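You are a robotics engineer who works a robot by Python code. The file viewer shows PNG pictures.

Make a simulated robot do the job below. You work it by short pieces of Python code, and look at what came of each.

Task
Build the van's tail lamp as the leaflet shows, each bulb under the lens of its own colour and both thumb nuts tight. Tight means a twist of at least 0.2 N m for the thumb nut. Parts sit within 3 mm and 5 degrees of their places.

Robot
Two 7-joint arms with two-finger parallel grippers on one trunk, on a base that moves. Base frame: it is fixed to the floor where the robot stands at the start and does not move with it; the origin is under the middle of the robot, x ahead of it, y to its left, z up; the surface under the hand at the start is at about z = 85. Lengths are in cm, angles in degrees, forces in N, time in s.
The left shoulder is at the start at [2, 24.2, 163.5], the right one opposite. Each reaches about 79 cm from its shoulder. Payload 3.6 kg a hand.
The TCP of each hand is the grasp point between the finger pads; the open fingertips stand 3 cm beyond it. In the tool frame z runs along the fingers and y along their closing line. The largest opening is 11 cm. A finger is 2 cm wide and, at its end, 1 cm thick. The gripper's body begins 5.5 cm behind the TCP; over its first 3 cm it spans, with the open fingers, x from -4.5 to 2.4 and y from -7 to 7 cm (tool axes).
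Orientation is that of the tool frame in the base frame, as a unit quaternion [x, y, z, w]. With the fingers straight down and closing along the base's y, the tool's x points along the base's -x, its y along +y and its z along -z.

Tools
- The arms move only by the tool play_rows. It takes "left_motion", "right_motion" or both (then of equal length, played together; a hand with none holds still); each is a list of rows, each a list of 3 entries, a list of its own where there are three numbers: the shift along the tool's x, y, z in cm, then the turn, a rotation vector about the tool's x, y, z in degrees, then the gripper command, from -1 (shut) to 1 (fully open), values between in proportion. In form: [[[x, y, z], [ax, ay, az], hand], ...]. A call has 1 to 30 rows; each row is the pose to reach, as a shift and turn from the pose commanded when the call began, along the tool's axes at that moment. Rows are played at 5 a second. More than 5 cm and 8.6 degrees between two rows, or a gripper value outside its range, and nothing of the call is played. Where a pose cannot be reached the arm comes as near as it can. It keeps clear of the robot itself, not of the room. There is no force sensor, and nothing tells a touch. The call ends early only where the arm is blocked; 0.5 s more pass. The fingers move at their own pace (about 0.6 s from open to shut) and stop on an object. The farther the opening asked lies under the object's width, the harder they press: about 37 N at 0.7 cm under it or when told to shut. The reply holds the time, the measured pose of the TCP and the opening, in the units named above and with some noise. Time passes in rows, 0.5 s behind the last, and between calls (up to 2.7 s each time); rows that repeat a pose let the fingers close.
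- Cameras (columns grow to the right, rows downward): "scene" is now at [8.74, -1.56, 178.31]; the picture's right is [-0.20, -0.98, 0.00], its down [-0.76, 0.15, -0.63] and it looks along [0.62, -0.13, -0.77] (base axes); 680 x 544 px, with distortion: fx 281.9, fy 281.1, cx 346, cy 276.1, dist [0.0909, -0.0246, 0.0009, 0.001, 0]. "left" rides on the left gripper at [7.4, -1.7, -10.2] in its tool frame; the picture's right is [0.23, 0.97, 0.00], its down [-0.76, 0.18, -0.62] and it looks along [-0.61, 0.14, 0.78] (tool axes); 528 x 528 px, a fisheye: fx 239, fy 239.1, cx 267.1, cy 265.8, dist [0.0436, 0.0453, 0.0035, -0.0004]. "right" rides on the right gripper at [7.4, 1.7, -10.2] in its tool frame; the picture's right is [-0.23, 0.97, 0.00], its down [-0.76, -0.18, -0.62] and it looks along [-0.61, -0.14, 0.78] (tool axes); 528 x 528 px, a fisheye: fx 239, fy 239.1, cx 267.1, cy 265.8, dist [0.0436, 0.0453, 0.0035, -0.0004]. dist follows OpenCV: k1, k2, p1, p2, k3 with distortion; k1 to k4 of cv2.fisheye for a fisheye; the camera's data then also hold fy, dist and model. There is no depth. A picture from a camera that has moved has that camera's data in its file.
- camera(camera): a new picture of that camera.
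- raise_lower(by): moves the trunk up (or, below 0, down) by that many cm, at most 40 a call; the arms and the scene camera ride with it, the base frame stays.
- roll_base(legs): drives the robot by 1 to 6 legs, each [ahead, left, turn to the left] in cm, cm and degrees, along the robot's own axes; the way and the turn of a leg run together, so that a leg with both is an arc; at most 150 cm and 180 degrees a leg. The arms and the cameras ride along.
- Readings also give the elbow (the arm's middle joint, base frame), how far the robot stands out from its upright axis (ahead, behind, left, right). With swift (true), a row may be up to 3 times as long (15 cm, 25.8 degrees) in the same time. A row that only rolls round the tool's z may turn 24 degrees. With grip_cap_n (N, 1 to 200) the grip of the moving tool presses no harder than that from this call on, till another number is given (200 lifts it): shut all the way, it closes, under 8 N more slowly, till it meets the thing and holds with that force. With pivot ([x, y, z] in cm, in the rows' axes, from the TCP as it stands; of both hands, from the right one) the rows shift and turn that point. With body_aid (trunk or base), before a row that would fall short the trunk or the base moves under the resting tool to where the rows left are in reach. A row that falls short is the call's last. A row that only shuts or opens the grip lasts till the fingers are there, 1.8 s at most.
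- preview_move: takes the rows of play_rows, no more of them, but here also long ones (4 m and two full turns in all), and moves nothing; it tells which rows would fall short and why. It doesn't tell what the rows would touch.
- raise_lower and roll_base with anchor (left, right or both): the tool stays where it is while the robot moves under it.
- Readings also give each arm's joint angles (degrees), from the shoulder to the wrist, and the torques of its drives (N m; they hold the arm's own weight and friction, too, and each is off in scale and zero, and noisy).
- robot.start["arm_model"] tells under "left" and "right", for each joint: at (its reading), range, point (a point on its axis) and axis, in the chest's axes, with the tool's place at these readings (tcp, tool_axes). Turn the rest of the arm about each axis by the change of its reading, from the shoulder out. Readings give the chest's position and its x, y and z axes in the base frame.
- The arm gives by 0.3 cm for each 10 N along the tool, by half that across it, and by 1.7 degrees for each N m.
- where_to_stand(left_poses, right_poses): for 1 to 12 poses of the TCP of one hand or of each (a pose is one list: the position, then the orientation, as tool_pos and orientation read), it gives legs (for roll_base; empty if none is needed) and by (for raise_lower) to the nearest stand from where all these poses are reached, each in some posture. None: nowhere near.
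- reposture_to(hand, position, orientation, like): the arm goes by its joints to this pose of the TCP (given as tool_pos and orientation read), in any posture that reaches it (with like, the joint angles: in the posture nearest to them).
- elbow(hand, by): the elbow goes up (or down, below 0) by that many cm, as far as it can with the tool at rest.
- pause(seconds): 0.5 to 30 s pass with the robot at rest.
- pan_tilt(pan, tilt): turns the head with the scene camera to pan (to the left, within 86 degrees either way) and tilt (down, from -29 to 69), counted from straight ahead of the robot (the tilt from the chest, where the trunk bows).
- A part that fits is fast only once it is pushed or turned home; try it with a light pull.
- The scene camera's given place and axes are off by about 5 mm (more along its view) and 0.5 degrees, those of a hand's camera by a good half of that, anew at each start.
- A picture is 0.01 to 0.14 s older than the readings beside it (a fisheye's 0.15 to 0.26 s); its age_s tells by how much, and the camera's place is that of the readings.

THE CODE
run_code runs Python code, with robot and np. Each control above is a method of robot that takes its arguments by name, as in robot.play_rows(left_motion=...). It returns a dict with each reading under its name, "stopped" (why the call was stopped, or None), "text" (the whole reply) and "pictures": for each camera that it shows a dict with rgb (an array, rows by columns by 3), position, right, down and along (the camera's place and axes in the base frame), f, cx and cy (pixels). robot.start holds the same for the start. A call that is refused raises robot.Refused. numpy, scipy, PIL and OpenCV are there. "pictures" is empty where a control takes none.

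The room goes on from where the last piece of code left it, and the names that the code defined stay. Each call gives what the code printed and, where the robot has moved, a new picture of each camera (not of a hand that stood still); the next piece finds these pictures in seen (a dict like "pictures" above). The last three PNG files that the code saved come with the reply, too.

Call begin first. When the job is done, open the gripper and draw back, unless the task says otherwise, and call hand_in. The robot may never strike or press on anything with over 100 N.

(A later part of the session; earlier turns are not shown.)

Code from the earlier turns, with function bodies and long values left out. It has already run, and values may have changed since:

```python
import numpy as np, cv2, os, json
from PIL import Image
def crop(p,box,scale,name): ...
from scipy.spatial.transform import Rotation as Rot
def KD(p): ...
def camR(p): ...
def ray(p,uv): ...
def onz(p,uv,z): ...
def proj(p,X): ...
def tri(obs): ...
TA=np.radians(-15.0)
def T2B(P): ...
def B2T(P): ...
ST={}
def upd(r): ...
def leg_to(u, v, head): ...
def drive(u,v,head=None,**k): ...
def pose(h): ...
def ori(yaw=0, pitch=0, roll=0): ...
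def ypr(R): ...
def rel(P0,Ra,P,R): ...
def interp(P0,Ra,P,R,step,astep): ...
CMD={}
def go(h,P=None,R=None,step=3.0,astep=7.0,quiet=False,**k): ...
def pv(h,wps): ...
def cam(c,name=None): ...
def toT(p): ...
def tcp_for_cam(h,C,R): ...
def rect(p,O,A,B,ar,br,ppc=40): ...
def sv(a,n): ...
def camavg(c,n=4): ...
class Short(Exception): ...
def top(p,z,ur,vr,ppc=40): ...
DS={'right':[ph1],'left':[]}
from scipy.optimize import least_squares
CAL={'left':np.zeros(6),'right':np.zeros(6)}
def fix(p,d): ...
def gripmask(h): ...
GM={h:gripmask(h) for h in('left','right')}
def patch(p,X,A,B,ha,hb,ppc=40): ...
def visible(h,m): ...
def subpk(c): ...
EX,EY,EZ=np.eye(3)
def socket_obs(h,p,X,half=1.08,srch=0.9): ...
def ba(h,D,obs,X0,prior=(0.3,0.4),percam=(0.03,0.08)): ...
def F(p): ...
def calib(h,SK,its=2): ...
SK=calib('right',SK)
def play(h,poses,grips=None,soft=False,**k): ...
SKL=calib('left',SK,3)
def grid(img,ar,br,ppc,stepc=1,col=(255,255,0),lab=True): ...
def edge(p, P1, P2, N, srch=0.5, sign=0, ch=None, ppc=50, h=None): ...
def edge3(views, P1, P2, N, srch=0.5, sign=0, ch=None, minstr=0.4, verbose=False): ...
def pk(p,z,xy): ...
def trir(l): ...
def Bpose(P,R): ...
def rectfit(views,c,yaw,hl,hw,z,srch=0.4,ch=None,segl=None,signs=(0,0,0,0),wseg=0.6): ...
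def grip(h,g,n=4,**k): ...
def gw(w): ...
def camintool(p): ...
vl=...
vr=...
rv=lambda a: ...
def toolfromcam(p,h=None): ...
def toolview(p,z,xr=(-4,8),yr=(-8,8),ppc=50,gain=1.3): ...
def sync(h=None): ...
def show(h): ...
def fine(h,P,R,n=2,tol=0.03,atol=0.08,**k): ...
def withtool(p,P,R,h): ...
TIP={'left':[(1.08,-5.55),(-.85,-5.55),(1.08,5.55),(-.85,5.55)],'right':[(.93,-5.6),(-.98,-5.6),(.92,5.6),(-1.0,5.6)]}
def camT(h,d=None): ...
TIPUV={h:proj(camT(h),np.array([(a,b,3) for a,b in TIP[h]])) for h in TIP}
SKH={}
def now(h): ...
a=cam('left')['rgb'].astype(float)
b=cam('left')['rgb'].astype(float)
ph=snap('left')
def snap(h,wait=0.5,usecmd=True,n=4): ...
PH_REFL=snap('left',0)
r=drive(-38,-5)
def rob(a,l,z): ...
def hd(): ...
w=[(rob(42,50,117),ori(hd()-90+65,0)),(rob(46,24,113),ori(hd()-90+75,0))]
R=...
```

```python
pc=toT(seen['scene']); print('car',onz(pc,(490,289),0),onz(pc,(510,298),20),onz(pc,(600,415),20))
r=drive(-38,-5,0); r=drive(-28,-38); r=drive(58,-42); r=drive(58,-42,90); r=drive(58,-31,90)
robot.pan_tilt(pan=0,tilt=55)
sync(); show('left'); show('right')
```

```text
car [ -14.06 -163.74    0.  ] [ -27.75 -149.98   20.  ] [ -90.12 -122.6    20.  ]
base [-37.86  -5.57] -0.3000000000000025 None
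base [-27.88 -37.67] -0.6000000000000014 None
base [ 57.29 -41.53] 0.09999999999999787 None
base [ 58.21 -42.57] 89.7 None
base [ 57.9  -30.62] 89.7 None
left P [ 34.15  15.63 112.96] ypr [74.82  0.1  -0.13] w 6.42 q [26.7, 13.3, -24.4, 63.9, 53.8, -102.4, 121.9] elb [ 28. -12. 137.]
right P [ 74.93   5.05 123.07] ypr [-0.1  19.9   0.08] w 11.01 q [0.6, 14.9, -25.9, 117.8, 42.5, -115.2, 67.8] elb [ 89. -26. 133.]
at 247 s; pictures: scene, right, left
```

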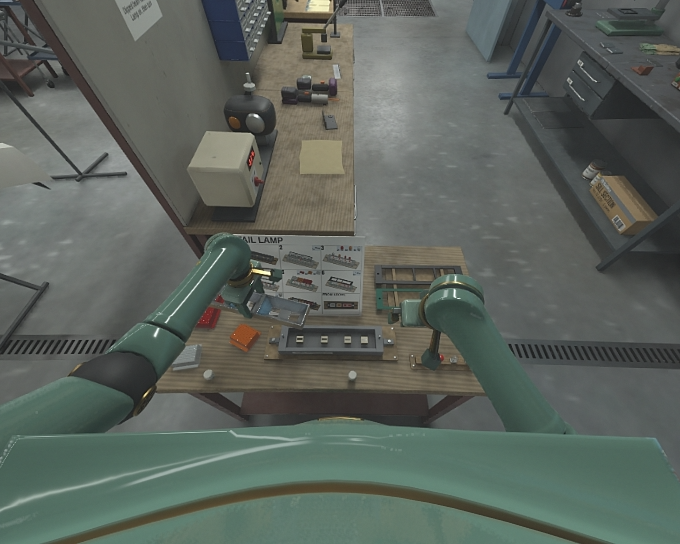

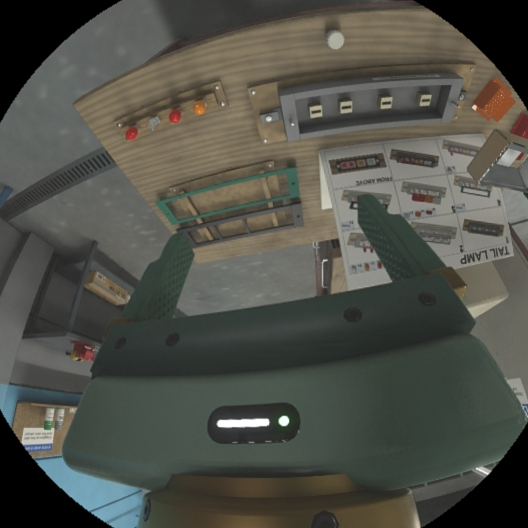

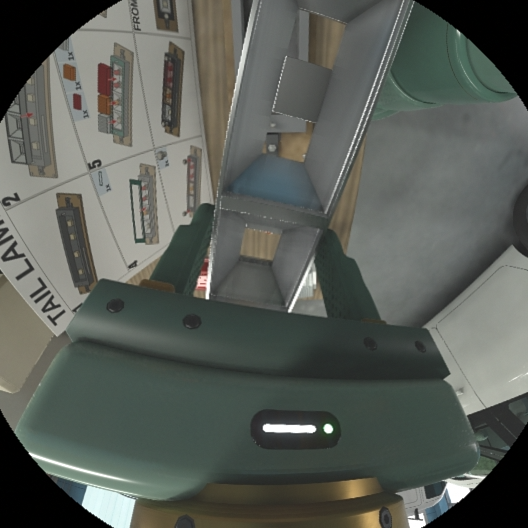

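```python
go('left',[42,14,118],ori(82,0),step=2.5,astep=5)
r=upd(robot.raise_lower(by=-16)); sync(); show('left')
r=upd(robot.raise_lower(by=-5,anchor='left')); sync(); show('left'); print(r['text'][-500:])
HY=-0.62
pv('left',[([54.3,14.3,101],ori(90+HY,0)),([54.3,14.3,91.5],ori(90+HY,0))])
```

```text
left P [ 42.12  13.97 118.08] ypr [81.88  0.23  0.15] w 6.42 q [23.6, 4.8, -22.7, 77.4, 54.2, -120.5, 144.2] elb [ 32. -13. 136.]
left P [ 42.17  13.89 102.05] ypr [81.92  0.17  0.25] w 6.42 q [23.7, 5.4, -23.2, 78.3, 54.8, -120.8, 144.9] elb [ 32. -14. 120.]
left P [ 42.21  13.94 102.08] ypr [81.93  0.18  0.27] w 6.42 q [23.9, 2.7, -18.4, 86.8, 61.8, -137.4, 153.2] elb [ 33. -13. 115.]
99, 0.782, 0.105, 0.137]
right_gripper_width: 11.01
right_joint angles: [0.6, 15.2, -26.2, 118.7, 41.9, -114.8, 68.0]
right_joint torques: [6.69, 0.21, 2.6, 6.24, -0.09, 0.27, -0.08]
right_elbow: [94.28, -85.96, 112.01]
trunk travel left (down, up): [-53.9, 22.4]
robot x, y, heading: [62.59, -82.78, 74.7]
stands out: [50.2, 31.6, 30.6, 37.8]
chest position: [62.93, -82.04, 142.8]
chest axes: [[0.2604, 0.9654, -0.0169], [-0.9655, 0.2604, 0.0], [0.0044, 0.0164, 0.9999]]
head pan, tilt: [0.0, 55.0]
every row is in reach
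at 253 s; pictures: scene, right, left
```

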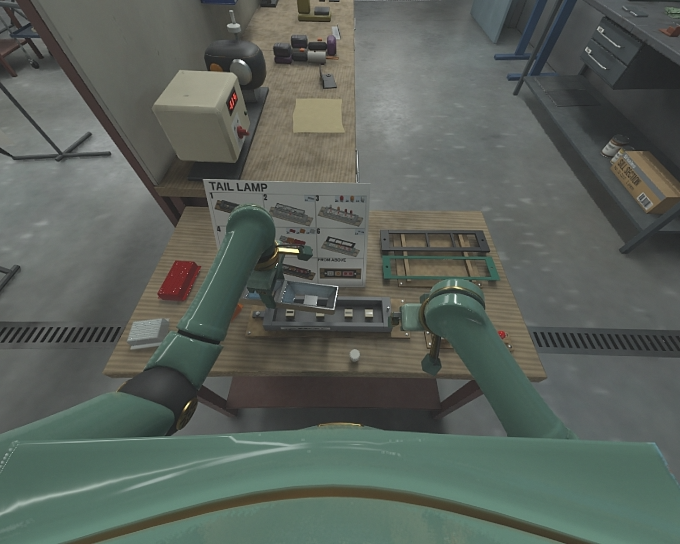

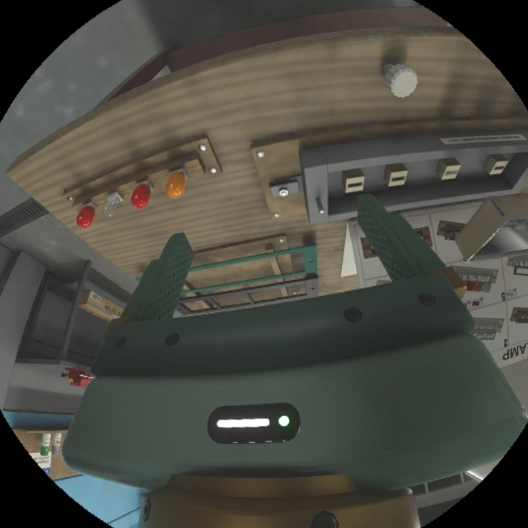

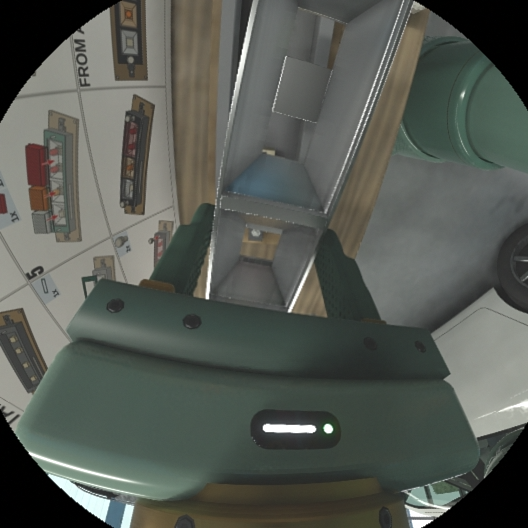

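```python
SOFF=np.array([-10.575,-2.39,5.39,10.96]); SDZ=-1.13
HP={'left':np.array([54.3,14.33,89.38,-0.56]),'right':np.array([54.45,14.23,89.45,-0.58])}
def hw(hp,a,b=0,dz=0):
    t=np.radians(hp[3]); return np.array([hp[0]+a*np.cos(t)-b*np.sin(t),hp[1]+a*np.sin(t)+b*np.cos(t),hp[2]+dz])
def locate(h,views,ks=None):
    hp=HP[h].copy()
    for it in range(3):
        obs=[]
        for i,p in enumerate(views):
            for k in (range(4) if ks is None else ks[i]):
                o=socket_obs(h,F(p),hw(hp,SOFF[k],0,SDZ))
                if o is not None: obs.append((F(p),k,o))
        r=least_squares(lambda x:np.concatenate([proj(q,hw(x,SOFF[k],0,SDZ))-o for q,k,o in obs]),hp,loss='soft_l1',f_scale=0.5); hp=r.x
    print(h,'housing',hp,len(obs),'rms',np.sqrt(np.mean(r.fun**2)).round(2)); HP[h]=hp; return hp
go('right',[84,4,104],ori(0,20))
lv=[]
for P in ([50,5,101],[57,4.5,99],[46,4,99]):
    go('left',P,ori(90+HY,0),step=2.5,astep=5); lv.append(snap('left'))
locate('left',lv)
sv(np.vstack([grid(top(F(p),HP['left'][2]+SDZ,(34,76),(8,21),30)*1.3,(34,76),(8,21),30) for p in lv]),'a.png')
```

```text
right P [ 84.06   4.08 103.92] ypr [-0.21 19.94  0.01] w 11.01 q [-5.0, 26.5, -13.5, 124.7, 53.3, -112.1, 61.8] elb [ 96. -28. 114.]
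NOTE ["left hand out of reach, approached as far as the arm can: row 5 (row 5: the arm would meet the robot's body; short by 0.3 cm and 0.0 degrees)"]
STOPPED None
left P [ 49.79   5.26 101.17] ypr [89.22  0.03 -0.15] w 6.42 q [10.2, -5.8, -24.2, 100.5, 56.4, -145.1, 171.4] elb [ 38. -20. 113.]
Traceback (most recent call last):
  File "code40", line 19, in <module>
    go('left',P,ori(90+HY,0),step=2.5,astep=5); lv.append(snap('left'))
    ~~^^^^^^^^^^^^^^^^^^^^^^^^^^^^^^^^^^^^^^^^
  File "code8", line 36, in go
    r=play(h,interp(P0,Ra,P,R,step,astep),**k)
  File "code18", line 15, in play
    if not soft: raise Short()
                 ^^^^^^^^^^^^^
Short
at 256 s; pictures: scene, right, left
```

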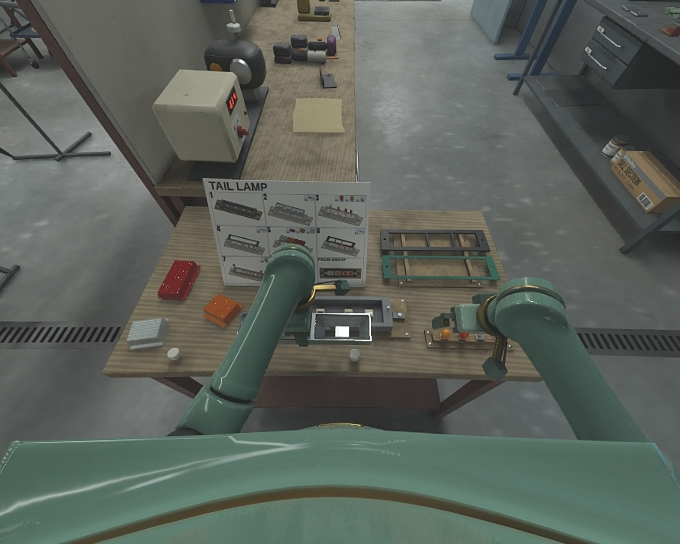

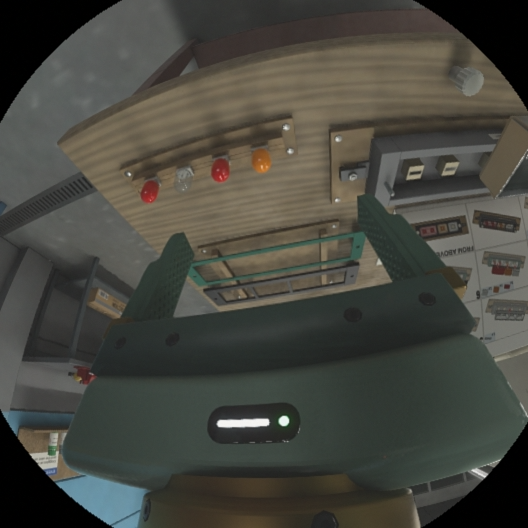

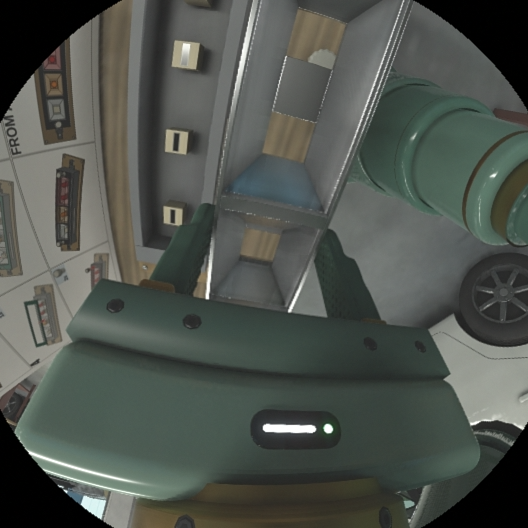

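```python
m=np.zeros((528,528),np.uint8); cv2.circle(m,(267,266),290,1,-1); m[:3]=0; m[275:]=0; GM['any']=m
def locate(h,views,ks=None,mask=None):
    hp=HP[h].copy()
    for it in range(3):
        obs=[]
        for i,p in enumerate(views):
            for k in (range(4) if ks is None else ks[i]):
                o=socket_obs(mask or h,F(p),hw(hp,SOFF[k],0,SDZ))
                if o is not None: obs.append((F(p),k,o))
        r=least_squares(lambda x:np.concatenate([proj(q,hw(x,SOFF[k],0,SDZ))-o for q,k,o in obs]),hp,loss='soft_l1',f_scale=0.5); hp=r.x
    print(h,'housing',hp,len(obs),'rms',np.sqrt(np.mean(r.fun**2)).round(2),r.fun); HP[h]=hp; return hp
lv=[snap('left')]
for P in ([55,7,97.5],[50,7,97]):
    go('left',P,ori(90+HY,0),step=2.5,astep=5); lv.append(snap('left'))
locate('left',lv,mask='any')
sv(np.vstack([grid(top(F(p),HP['left'][2]+SDZ,(34,76),(8,21),30)*1.3,(34,76),(8,21),30) for p in lv]),'a.png')
```

```text
left P [55.02  6.96 97.36] ypr [89.26  0.05 -0.19] w 6.42 q [16.6, -6.8, -32.6, 84.7, 48.0, -127.0, 168.1] elb [ 39. -17. 114.]
left P [49.91  7.01 96.85] ypr [89.19 -0.01 -0.18] w 6.42 q [12.4, -4.7, -24.8, 90.2, 46.8, -128.6, 160.8] elb [ 38. -19. 113.]
left housing [54.37 14.5  89.34 -0.34] 8 rms 0.33 [ 0.02  0.3  -0.37  0.14 -0.86 -0.29  0.43 -0.3   0.35 -0.31  0.17  0.28  0.03  0.14 -0.14  0.01]
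at 260 s; pictures: scene, left, a.png
```

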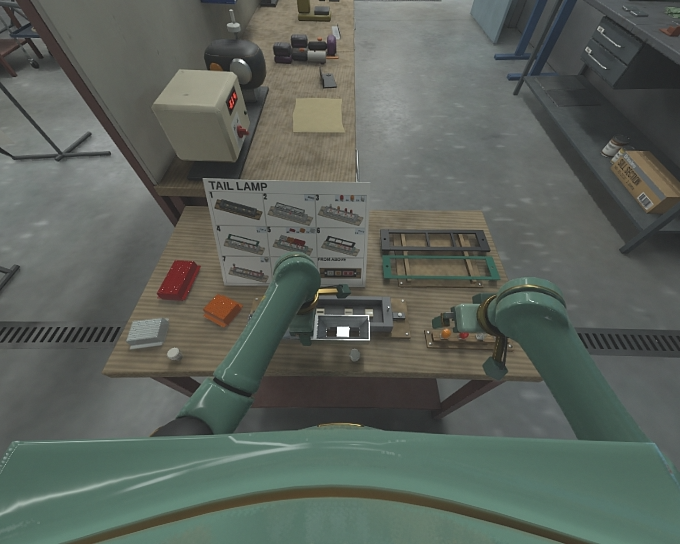

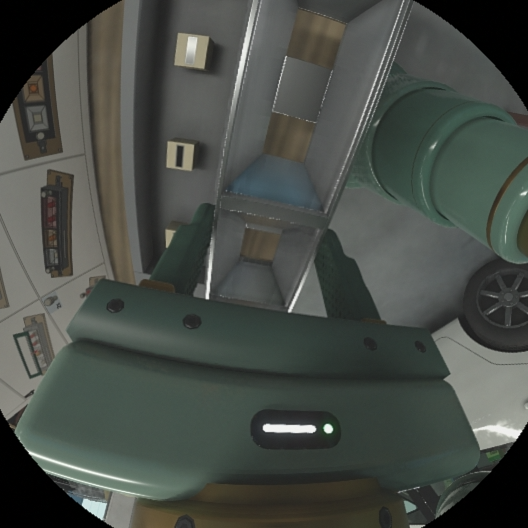

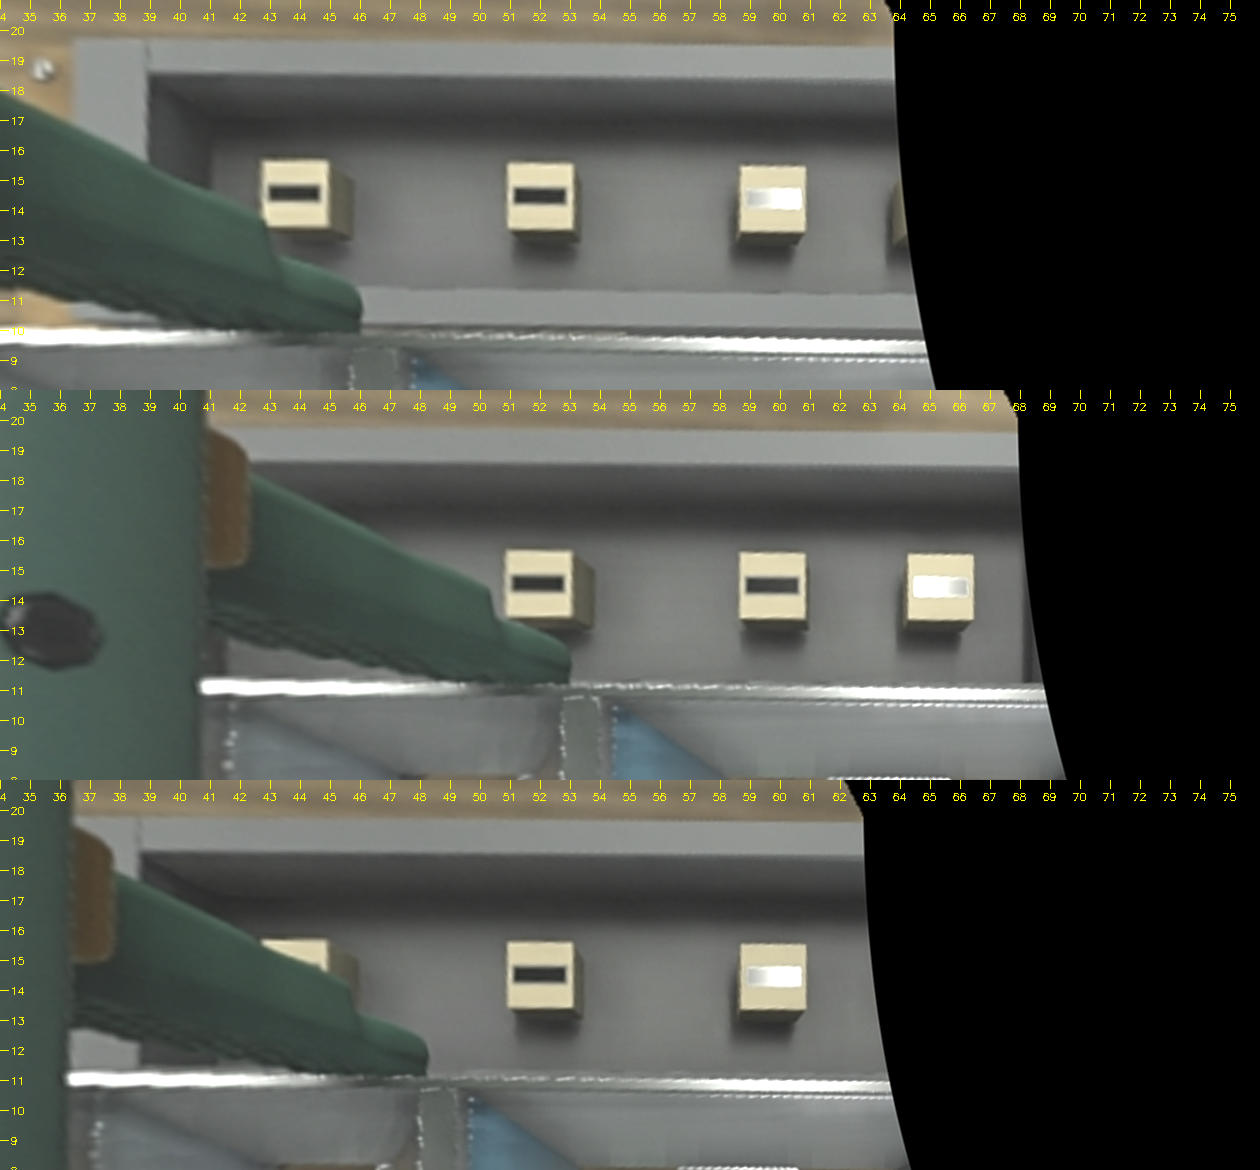

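```python
def T0(p): return withtool(p,[0,0,0],np.eye(3),p['h'])   # picture posed in the tool frame
for p in (PH_REFL,lv[2]):
    q=F(T0(p)); print([np.round(edge(q,[a,sg*3.27,2.0],[b,sg*3.27,2.0],[0,sg,0],0.25,0,None)[0],3) for sg in(1,-1) for a,b in((3,5),(8.5,10.5))], [np.round(edge(q,[x,-0.8,2],[x,0.3,2],[1,0,0],0.3)[0]+x,3) for x in (1.38,6.85,9.4,11.5)])
hp=HP['left']; RL=ori(90+hp[3],0)
go('left',hw(hp,-0.08,0,8),RL,step=2)
go('left',hw(hp,-0.08,0,5.2),RL,step=1)
pa=snap('left')
go('right',[76,7,98],ori(45,25)); pb=snap('right')
sv(toolview(pa,4.3,(-8,14),(-7,7),45),'a.png')
crop(pb,(120,40,420,300),3.5,'b.png')
```

```text
[np.float64(-0.18), np.float64(-0.172), np.float64(-0.195), np.float64(-0.012)] [np.float64(1.32), np.float64(6.837), np.float64(9.413), np.float64(11.449)]
[np.float64(-0.135), np.float64(-0.128), np.float64(-0.074), np.float64(-0.006)] [np.float64(1.28), np.float64(6.816), np.float64(9.384), np.float64(11.542)]
left P [54.2  14.53 97.28] ypr [89.7  -0.32 -0.15] w 6.42 q [28.8, -10.1, -26.1, 65.6, 43.1, -116.5, 156.7] elb [ 41. -11. 117.]
left P [54.12 14.54 94.48] ypr [89.69 -0.25 -0.11] w 6.42 q [29.8, -9.4, -28.3, 59.1, 40.6, -107.8, 153.2] elb [ 41. -11. 117.]
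right P [76.13  7.06 97.84] ypr [44.91 25.03  0.23] w 11.01 q [4.9, 30.2, -29.3, 107.9, 57.0, -83.6, 12.4] elb [ 96. -24. 115.]
at 265 s; pictures: scene, right, left, a.png, b.png
```

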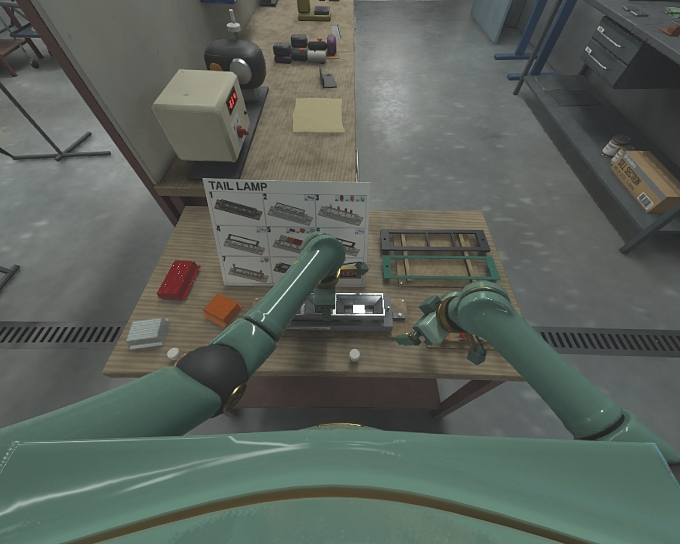

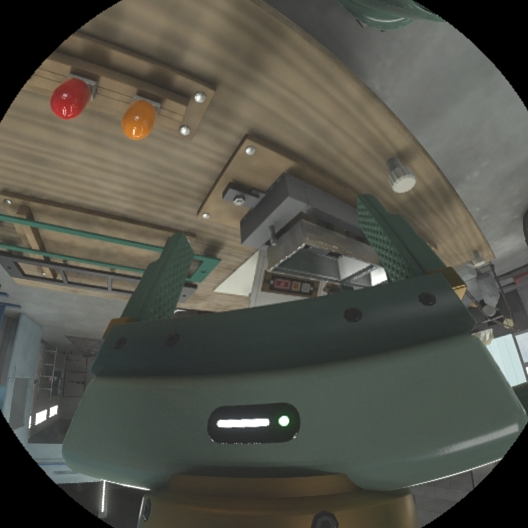

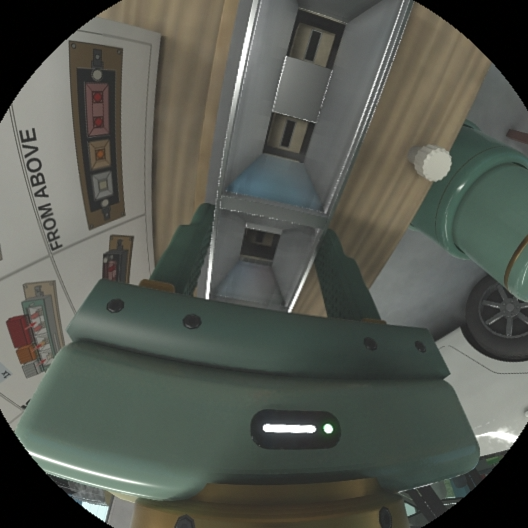

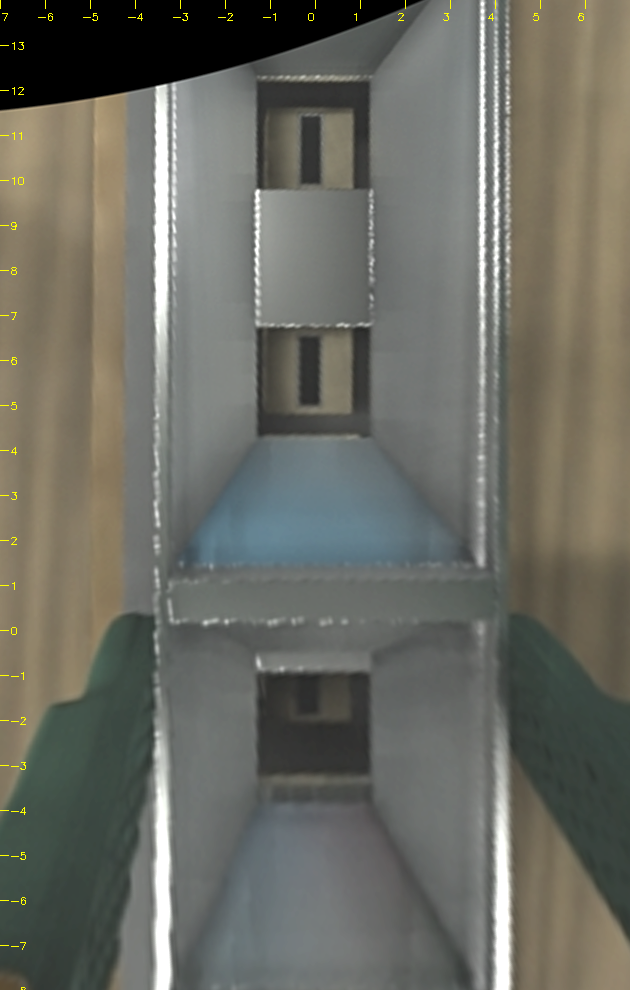

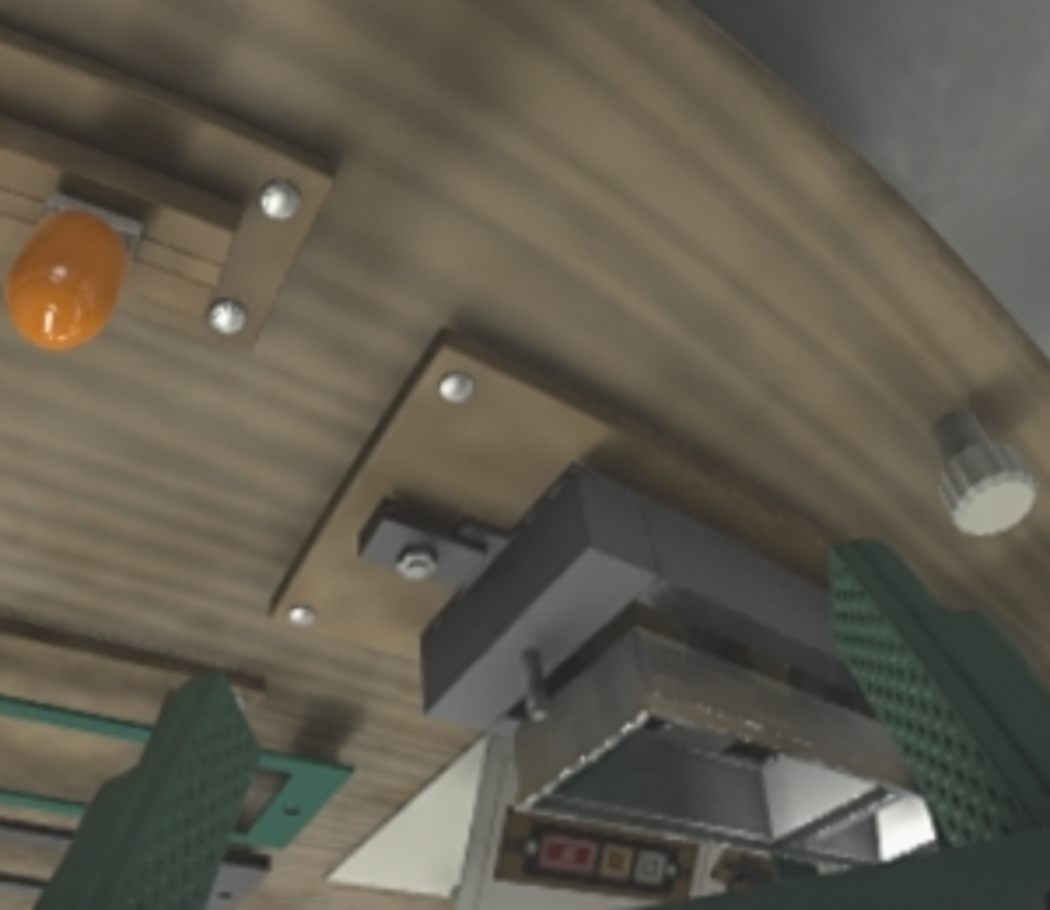

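```python
def prof2(q,c,A,B,half,w,s1,s2,srch=0.2):
    c=np.array(c,float);A=np.array(A,float);B=np.array(B,float)
    e1=edge(q,c-half*A-w*B,c-half*A+w*B,A,srch,s1); e2=edge(q,c+half*A-w*B,c+half*A+w*B,A,srch,s2)
    return round((e1[0]+e2[0])/2+c@A,3), round(2*half+e2[0]-e1[0],3)
q=F(T0(pa)); print(q['position'])
zs=5.2+1.13
for x in (5.47,11.04):
    print('slot x',prof2(q,[x,0.05,zs],EX,EY,0.85,0.15,-1,1,0.3),'y',prof2(q,[x,0.05,zs],EY,EX,0.25,0.5,-1,1,0.2),'socket y',prof2(q,[x,0.05,zs],EY,EX,1.08,0.5,1,-1,0.2))
for zz in (4.3,4.5):
  for x in (5.5,11.05):
    print(zz,'hole x',prof2(q,[x,0,zz],EX,EY,1.23,0.8,-1,1,0.25),'y',prof2(q,[x,0,zz],EY,EX,1.25,0.6,-1,1,0.2))
  print(zz,'hole x',prof2(q,[-2.2,0,zz],EX,EY,1.23,0.8,-1,1,0.3),'y',prof2(q,[-2.6,0,zz],EY,EX,1.25,0.4,-1,1,0.2))
```

```text
[  7.3   -1.76 -10.05]
slot x (np.float64(5.544), np.float64(1.749)) y (np.float64(0.101), np.float64(0.519)) socket y (np.float64(0.042), np.float64(2.282))
slot x (np.float64(11.145), np.float64(1.709)) y (np.float64(0.13), np.float64(0.503)) socket y (np.float64(0.071), np.float64(2.275))
4.3 hole x (np.float64(5.541), np.float64(2.399)) y (np.float64(-0.043), np.float64(2.516))
4.3 hole x (np.float64(10.993), np.float64(2.434)) y (np.float64(-0.051), np.float64(2.51))
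4.3 hole x (np.float64(-2.068), np.float64(2.293)) y (np.float64(-0.038), np.float64(2.514))
4.5 hole x (np.float64(5.516), np.float64(2.433)) y (np.float64(-0.019), np.float64(2.552))
4.5 hole x (np.float64(11.045), np.float64(2.467)) y (np.float64(-0.028), np.float64(2.545))
4.5 hole x (np.float64(-2.197), np.float64(2.323)) y (np.float64(-0.018), np.float64(2.55))
at 265 s; pictures: none, as the robot has not moved
```

```python
def inhand_shift(pa,pb,z,boxes):
    out=[]
    for (x,y,hx,hy) in boxes:
        a,_=patch(F(T0(pa)),[x,y,z],EX,EY,hx,hy); b,_=patch(F(T0(pb)),[x,y,z],EX,EY,hx+.5,hy+.5)
        r=subpk(cv2.matchTemplate(b.mean(2),a.mean(2),cv2.TM_CCOEFF_NORMED)); out.append(None if r is None else np.round([r[0]/40,-r[1]/40,r[2]],2).tolist())
    return out
def dev(h):
    P,R=now(h); Pc,Rc=CMD[h]; print('  dev',P-Pc,Rot.from_matrix(R@Rc.T).as_rotvec(degrees=True),'tq',ST[h+'_joint torques'])
base=hw(hp,-0.02,-0.09,0)
go('left',base+[0,0,5.2],RL); dev('left')
go('left',base+[0,0,4.3],RL,step=0.2); dev('left'); pc=snap('left')
print(inhand_shift(pa,pc,2.0,[(1.8,0,1,3.0),(8.1,-0.3,1.6,1.3)]))
sv(toolview(pc,4.3,(-8,14),(-7,7),45),'a.png')
pb=snap('right'); crop(pb,(220,140,400,300),5,'b.png')
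```

```text
left P [54.32 14.5  94.45] ypr [89.66 -0.27 -0.23] w 6.42 q [29.7, -9.6, -28.3, 59.3, 40.6, -108.0, 153.4] elb [ 40. -11. 117.]
  dev [-0.03  0.09 -0.09] [-0.23 -0.27  0.  ] tq [12.83, -5.4, 0.89, 5.38, 0.06, 0.02, -0.18]
left P [54.35 14.44 93.55] ypr [89.6  -0.37 -0.15] w 6.42 q [30.1, -9.5, -28.9, 57.1, 39.8, -105.1, 152.2] elb [ 40. -11. 117.]
  dev [ 0.    0.03 -0.09] [-0.15 -0.37 -0.06] tq [12.46, -4.55, 0.94, 5.2, 0.03, 0.08, -0.15]
[[0.0, 0.0, 0.93], [0.0, 0.0, 0.91]]
at 268 s; pictures: scene, left, a.png, b.png
```

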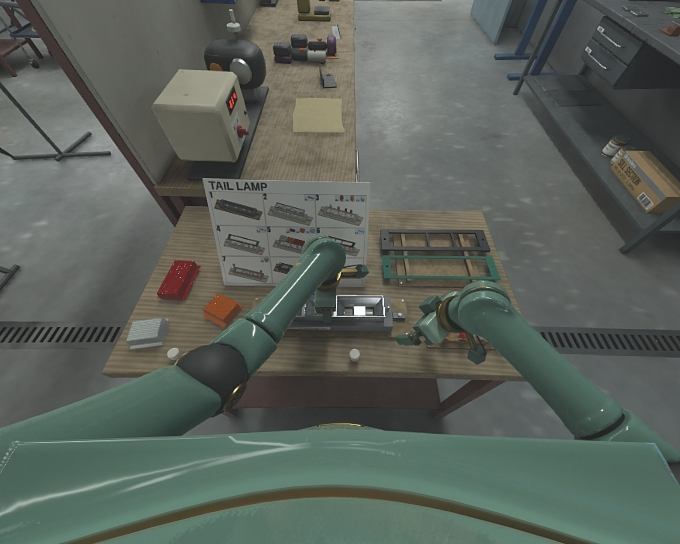

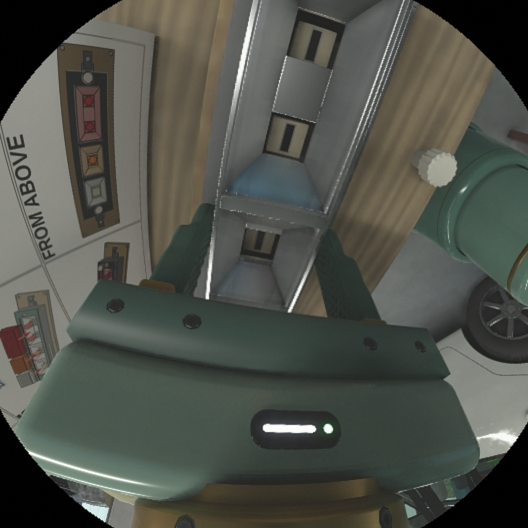

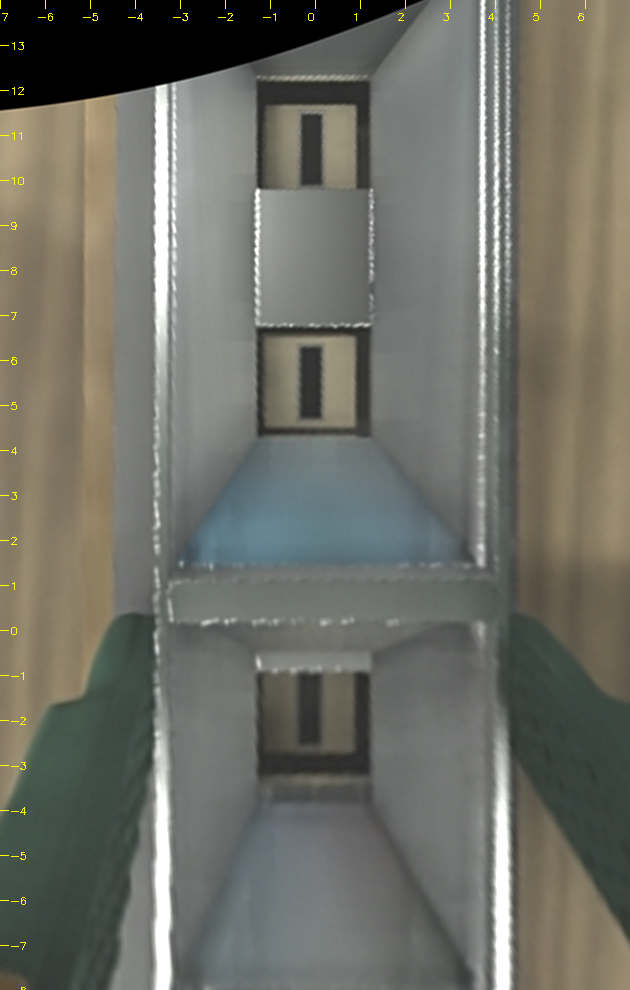

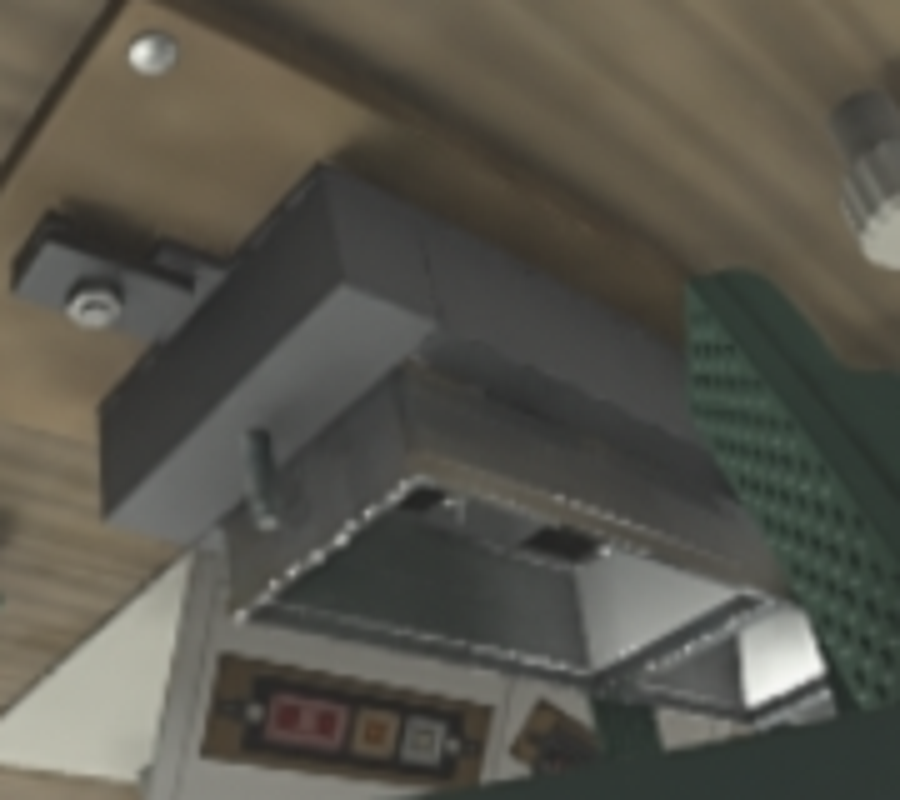

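```python
go('left',base+[0,0,3.2],RL,step=0.25); dev('left'); pd_=snap('left')
sh=inhand_shift(pa,pd_,2.0,[(1.8,0,1,3.0),(8.1,-0.3,1.6,1.3)]); print(sh)
assert max(abs(v) for a in sh for v in a[:2])<0.06
P,R=CMD['left']
play('left',[(P,R)]*8,[gw(w) for w in (6.3,6.5,6.7,6.9,7.2,7.6,8,8)])
go('left',P+[0,0,6],step=2); grip('left',1,2)
pe=snap('left'); pb=snap('right'); crop(pb,(220,140,400,300),5,'b.png')
sv(grid(top(F(pe),89.34,(44,76),(8,21),40)*1.3,(44,76),(8,21),40),'a.png')
```

```text
left P [54.18 14.35 92.64] ypr [89.55 -0.73  0.03] w 6.45 q [30.4, -9.2, -29.5, 54.7, 39.2, -101.7, 150.5] elb [ 40. -11. 117.]
  dev [-0.16 -0.07  0.1 ] [ 0.02 -0.73 -0.11] tq [10.96, -5.45, 0.43, 4.39, 0.23, 0.32, -0.08]
[[-0.04, 0.05, 0.45], [0.2, 0.04, 0.72]]
Traceback (most recent call last):
  File "code45", line 4, in <module>
    assert max(abs(v) for a in sh for v in a[:2])<0.06
           ^^^^^^^^^^^^^^^^^^^^^^^^^^^^^^^^^^^^^^^^^^^
AssertionError
at 270 s; pictures: scene, left
```

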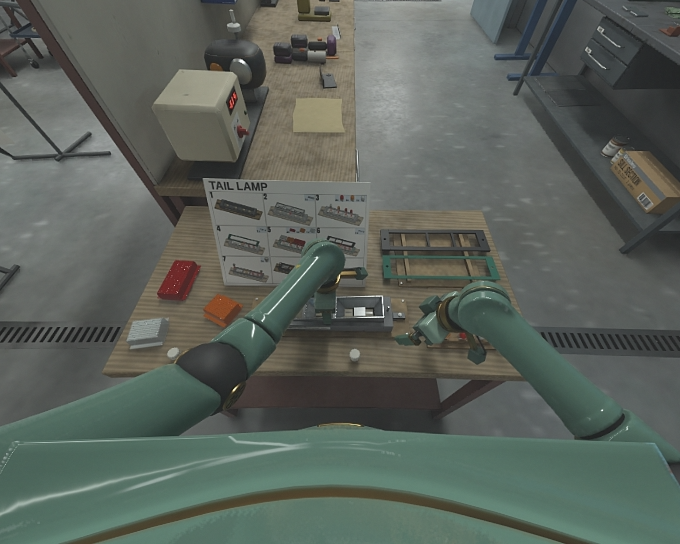

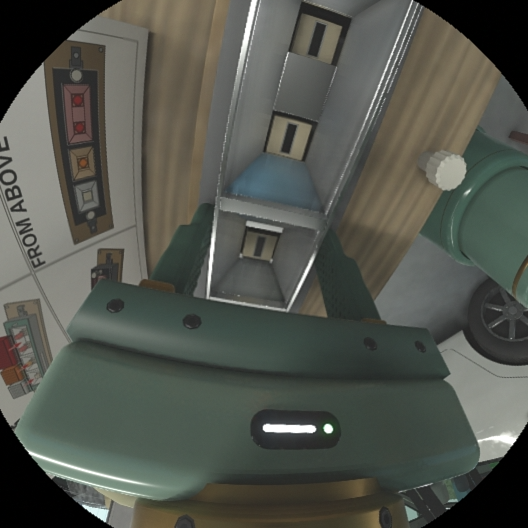

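```python
pb2_=snap('right',0,n=8); 
im=np.hstack([np.array(Image.fromarray(p['rgb']).crop((240,170,350,280)).resize((660,660),Image.BICUBIC)) for p in (pb,pb2_)]); sv(im*1.6,'b.png')
sv(np.hstack([toolview(p,2.0,(-8,14),(-5,5),45) for p in (pc,pd_)]),'a.png')
crop(cam('scene'),(270,270,410,345),8,'c.png')
```

```text
at 270 s; pictures: b.png, a.png, c.png
```

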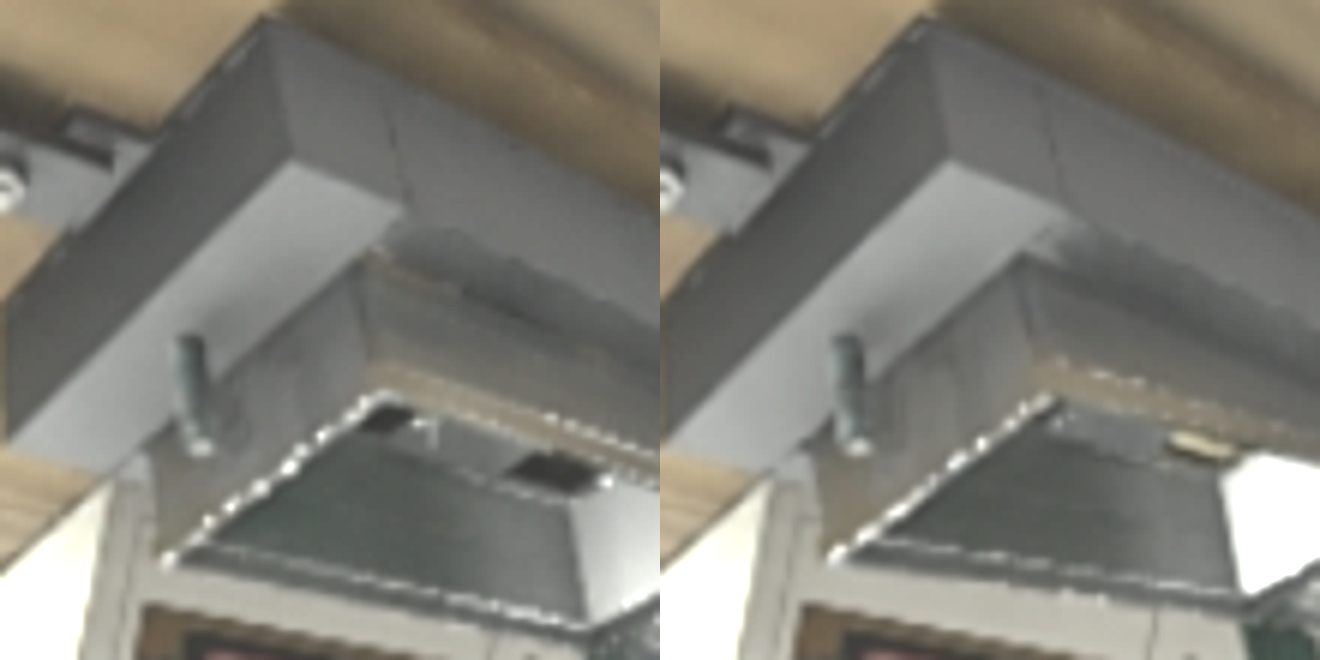

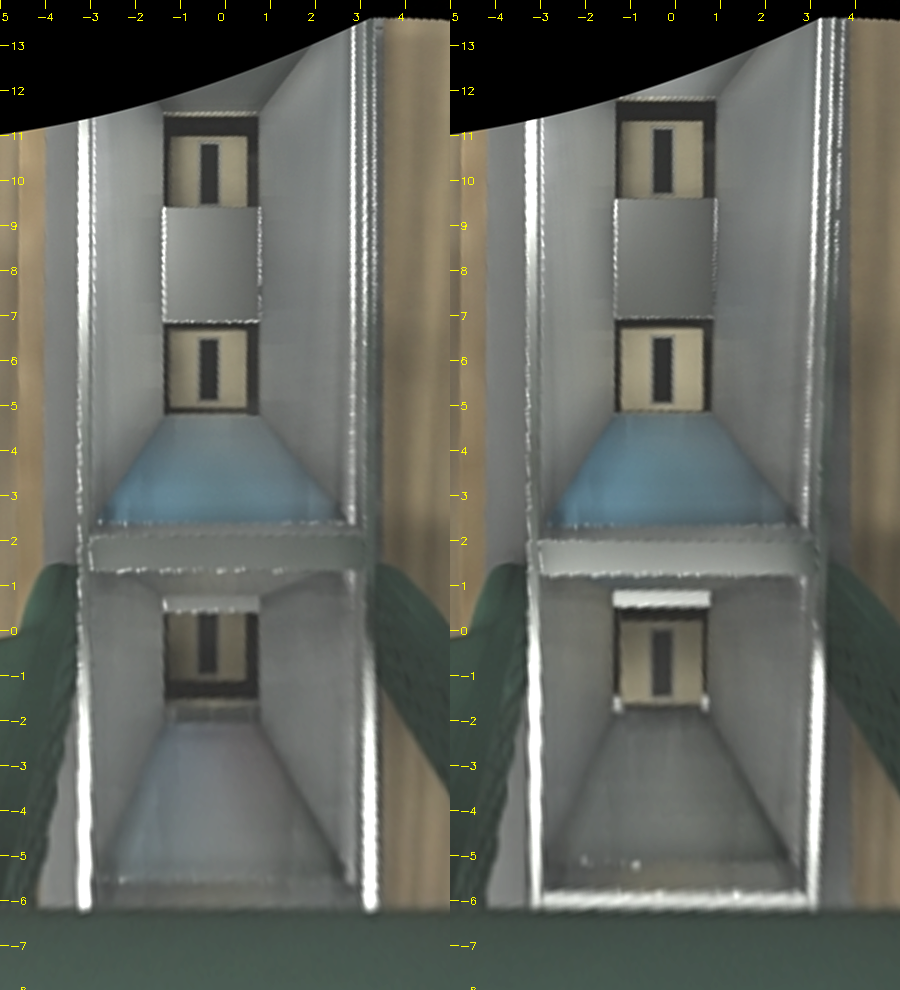

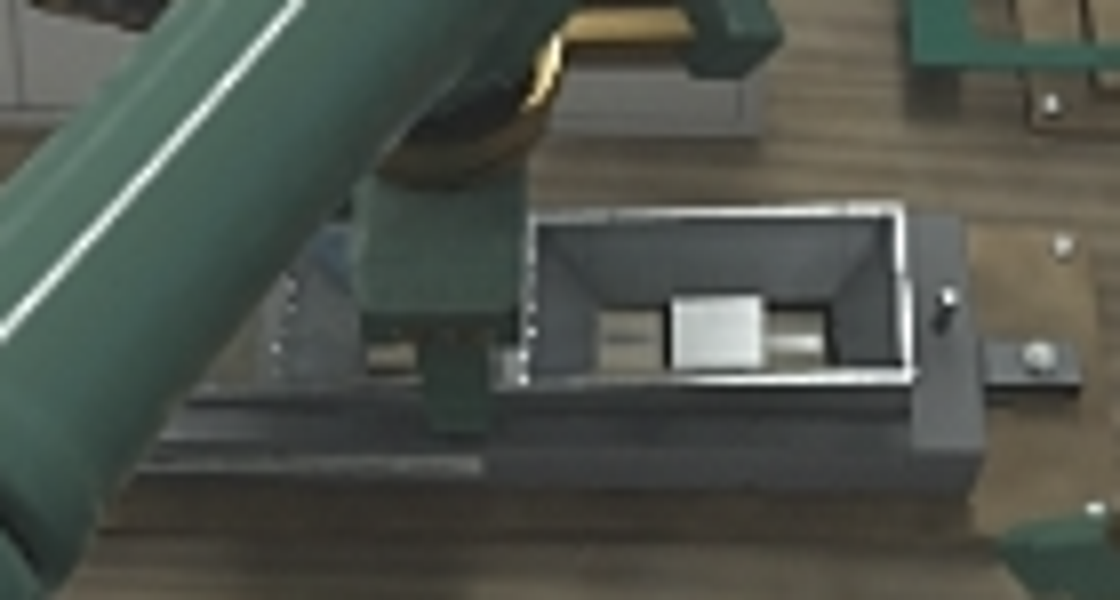

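```python
go('right',[80,10,100],ori(0,10))
go('right',[79.5,16.5,97],ori(-60,0)); pq=snap('right',n=8)
sv(np.hstack([grid(top(F(pq),z,(63,74),(8.5,20),55)*1.4,(63,74),(8.5,20),55) for z in (89.45,91.6)]),'a.png')
```

```text
right P [80.04 10.04 99.88] ypr [-0.29 10.35 -0.2 ] w 11.01 q [11.3, 17.9, -20.6, 102.8, 56.9, -118.1, 63.4] elb [ 91. -20. 114.]
right P [79.6  16.55 96.83] ypr [-59.93  -0.04  -0.15] w 11.01 q [25.5, 1.2, -6.9, 72.6, 44.7, -119.3, 106.6] elb [ 83. -12. 115.]
at 275 s; pictures: scene, right, a.png
```

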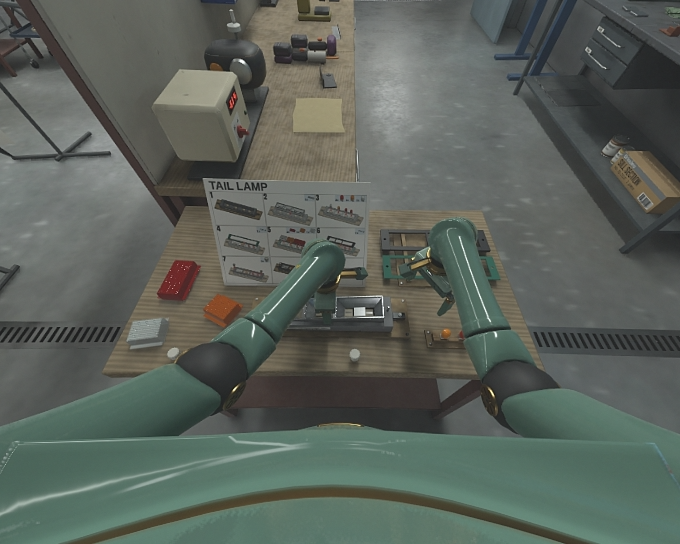

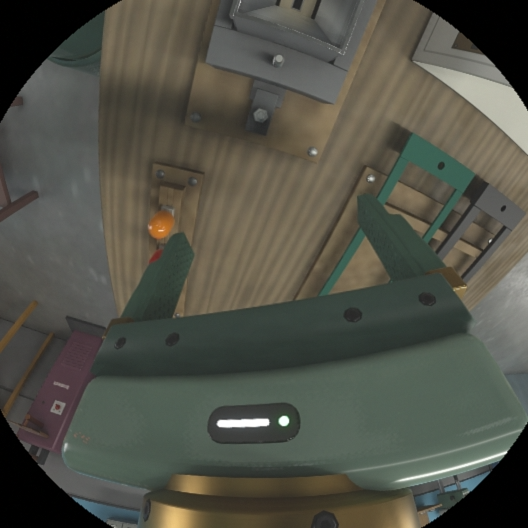

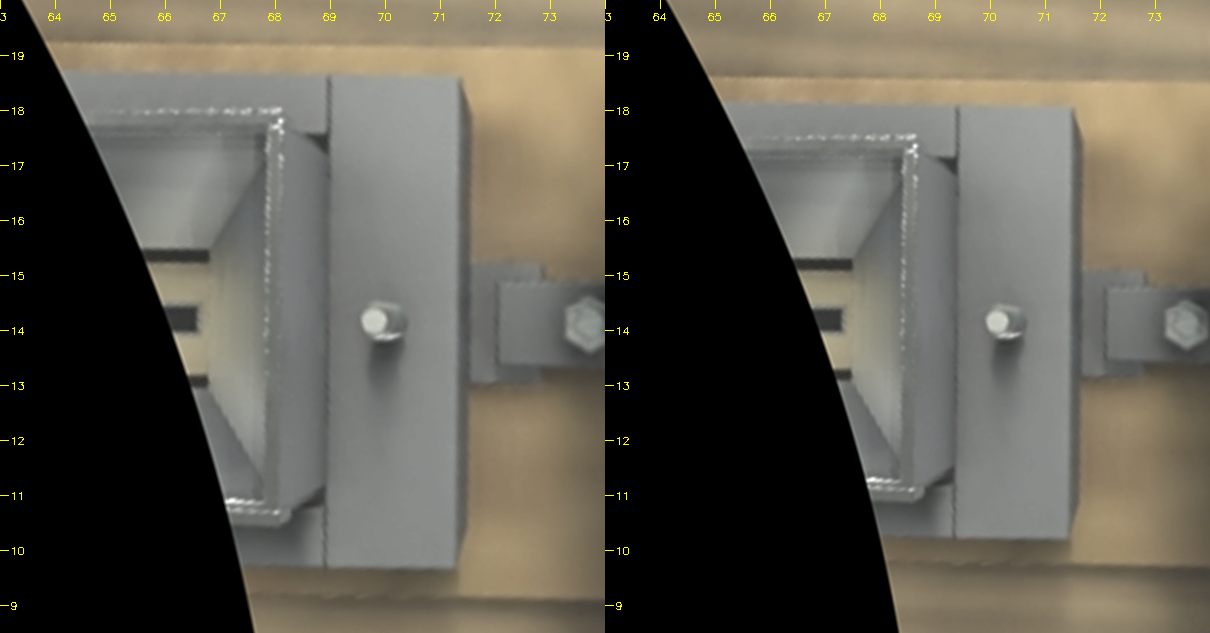

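```python
go('left',base+[0,0,3.35],RL,step=0.2); dev('left')
go('left',base+[-0.15,0,3.35],RL,step=0.05); dev('left')
pl=snap('left'); pq2=snap('right',0,n=8)
sv(np.hstack([grid(top(F(p),89.45,(63,74),(8.5,20),55)*1.4,(63,74),(8.5,20),55) for p in (pq,pq2)]),'a.png')
sv(np.hstack([toolview(p,2.0,(-8,14),(-5,5),45) for p in (pd_,pl)]),'b.png')
```

```text
left P [54.2  14.42 92.55] ypr [89.59 -0.54  0.01] w 6.44 q [30.3, -9.3, -29.6, 54.9, 39.0, -101.9, 150.8] elb [ 40. -11. 117.]
  dev [-0.15  0.01 -0.14] [ 0.01 -0.54 -0.07] tq [12.27, -6.97, 0.37, 4.68, 0.51, 0.28, -0.29]
left P [54.14 14.43 92.59] ypr [89.36 -0.4  -0.07] w 6.44 q [30.2, -9.2, -29.5, 55.2, 39.0, -102.3, 150.9] elb [ 40. -11. 117.]
  dev [-0.06  0.01 -0.1 ] [-0.08 -0.4  -0.3 ] tq [12.78, -5.09, 0.82, 4.57, 0.11, 0.0, -0.08]
at 277 s; pictures: scene, a.png, b.png
```

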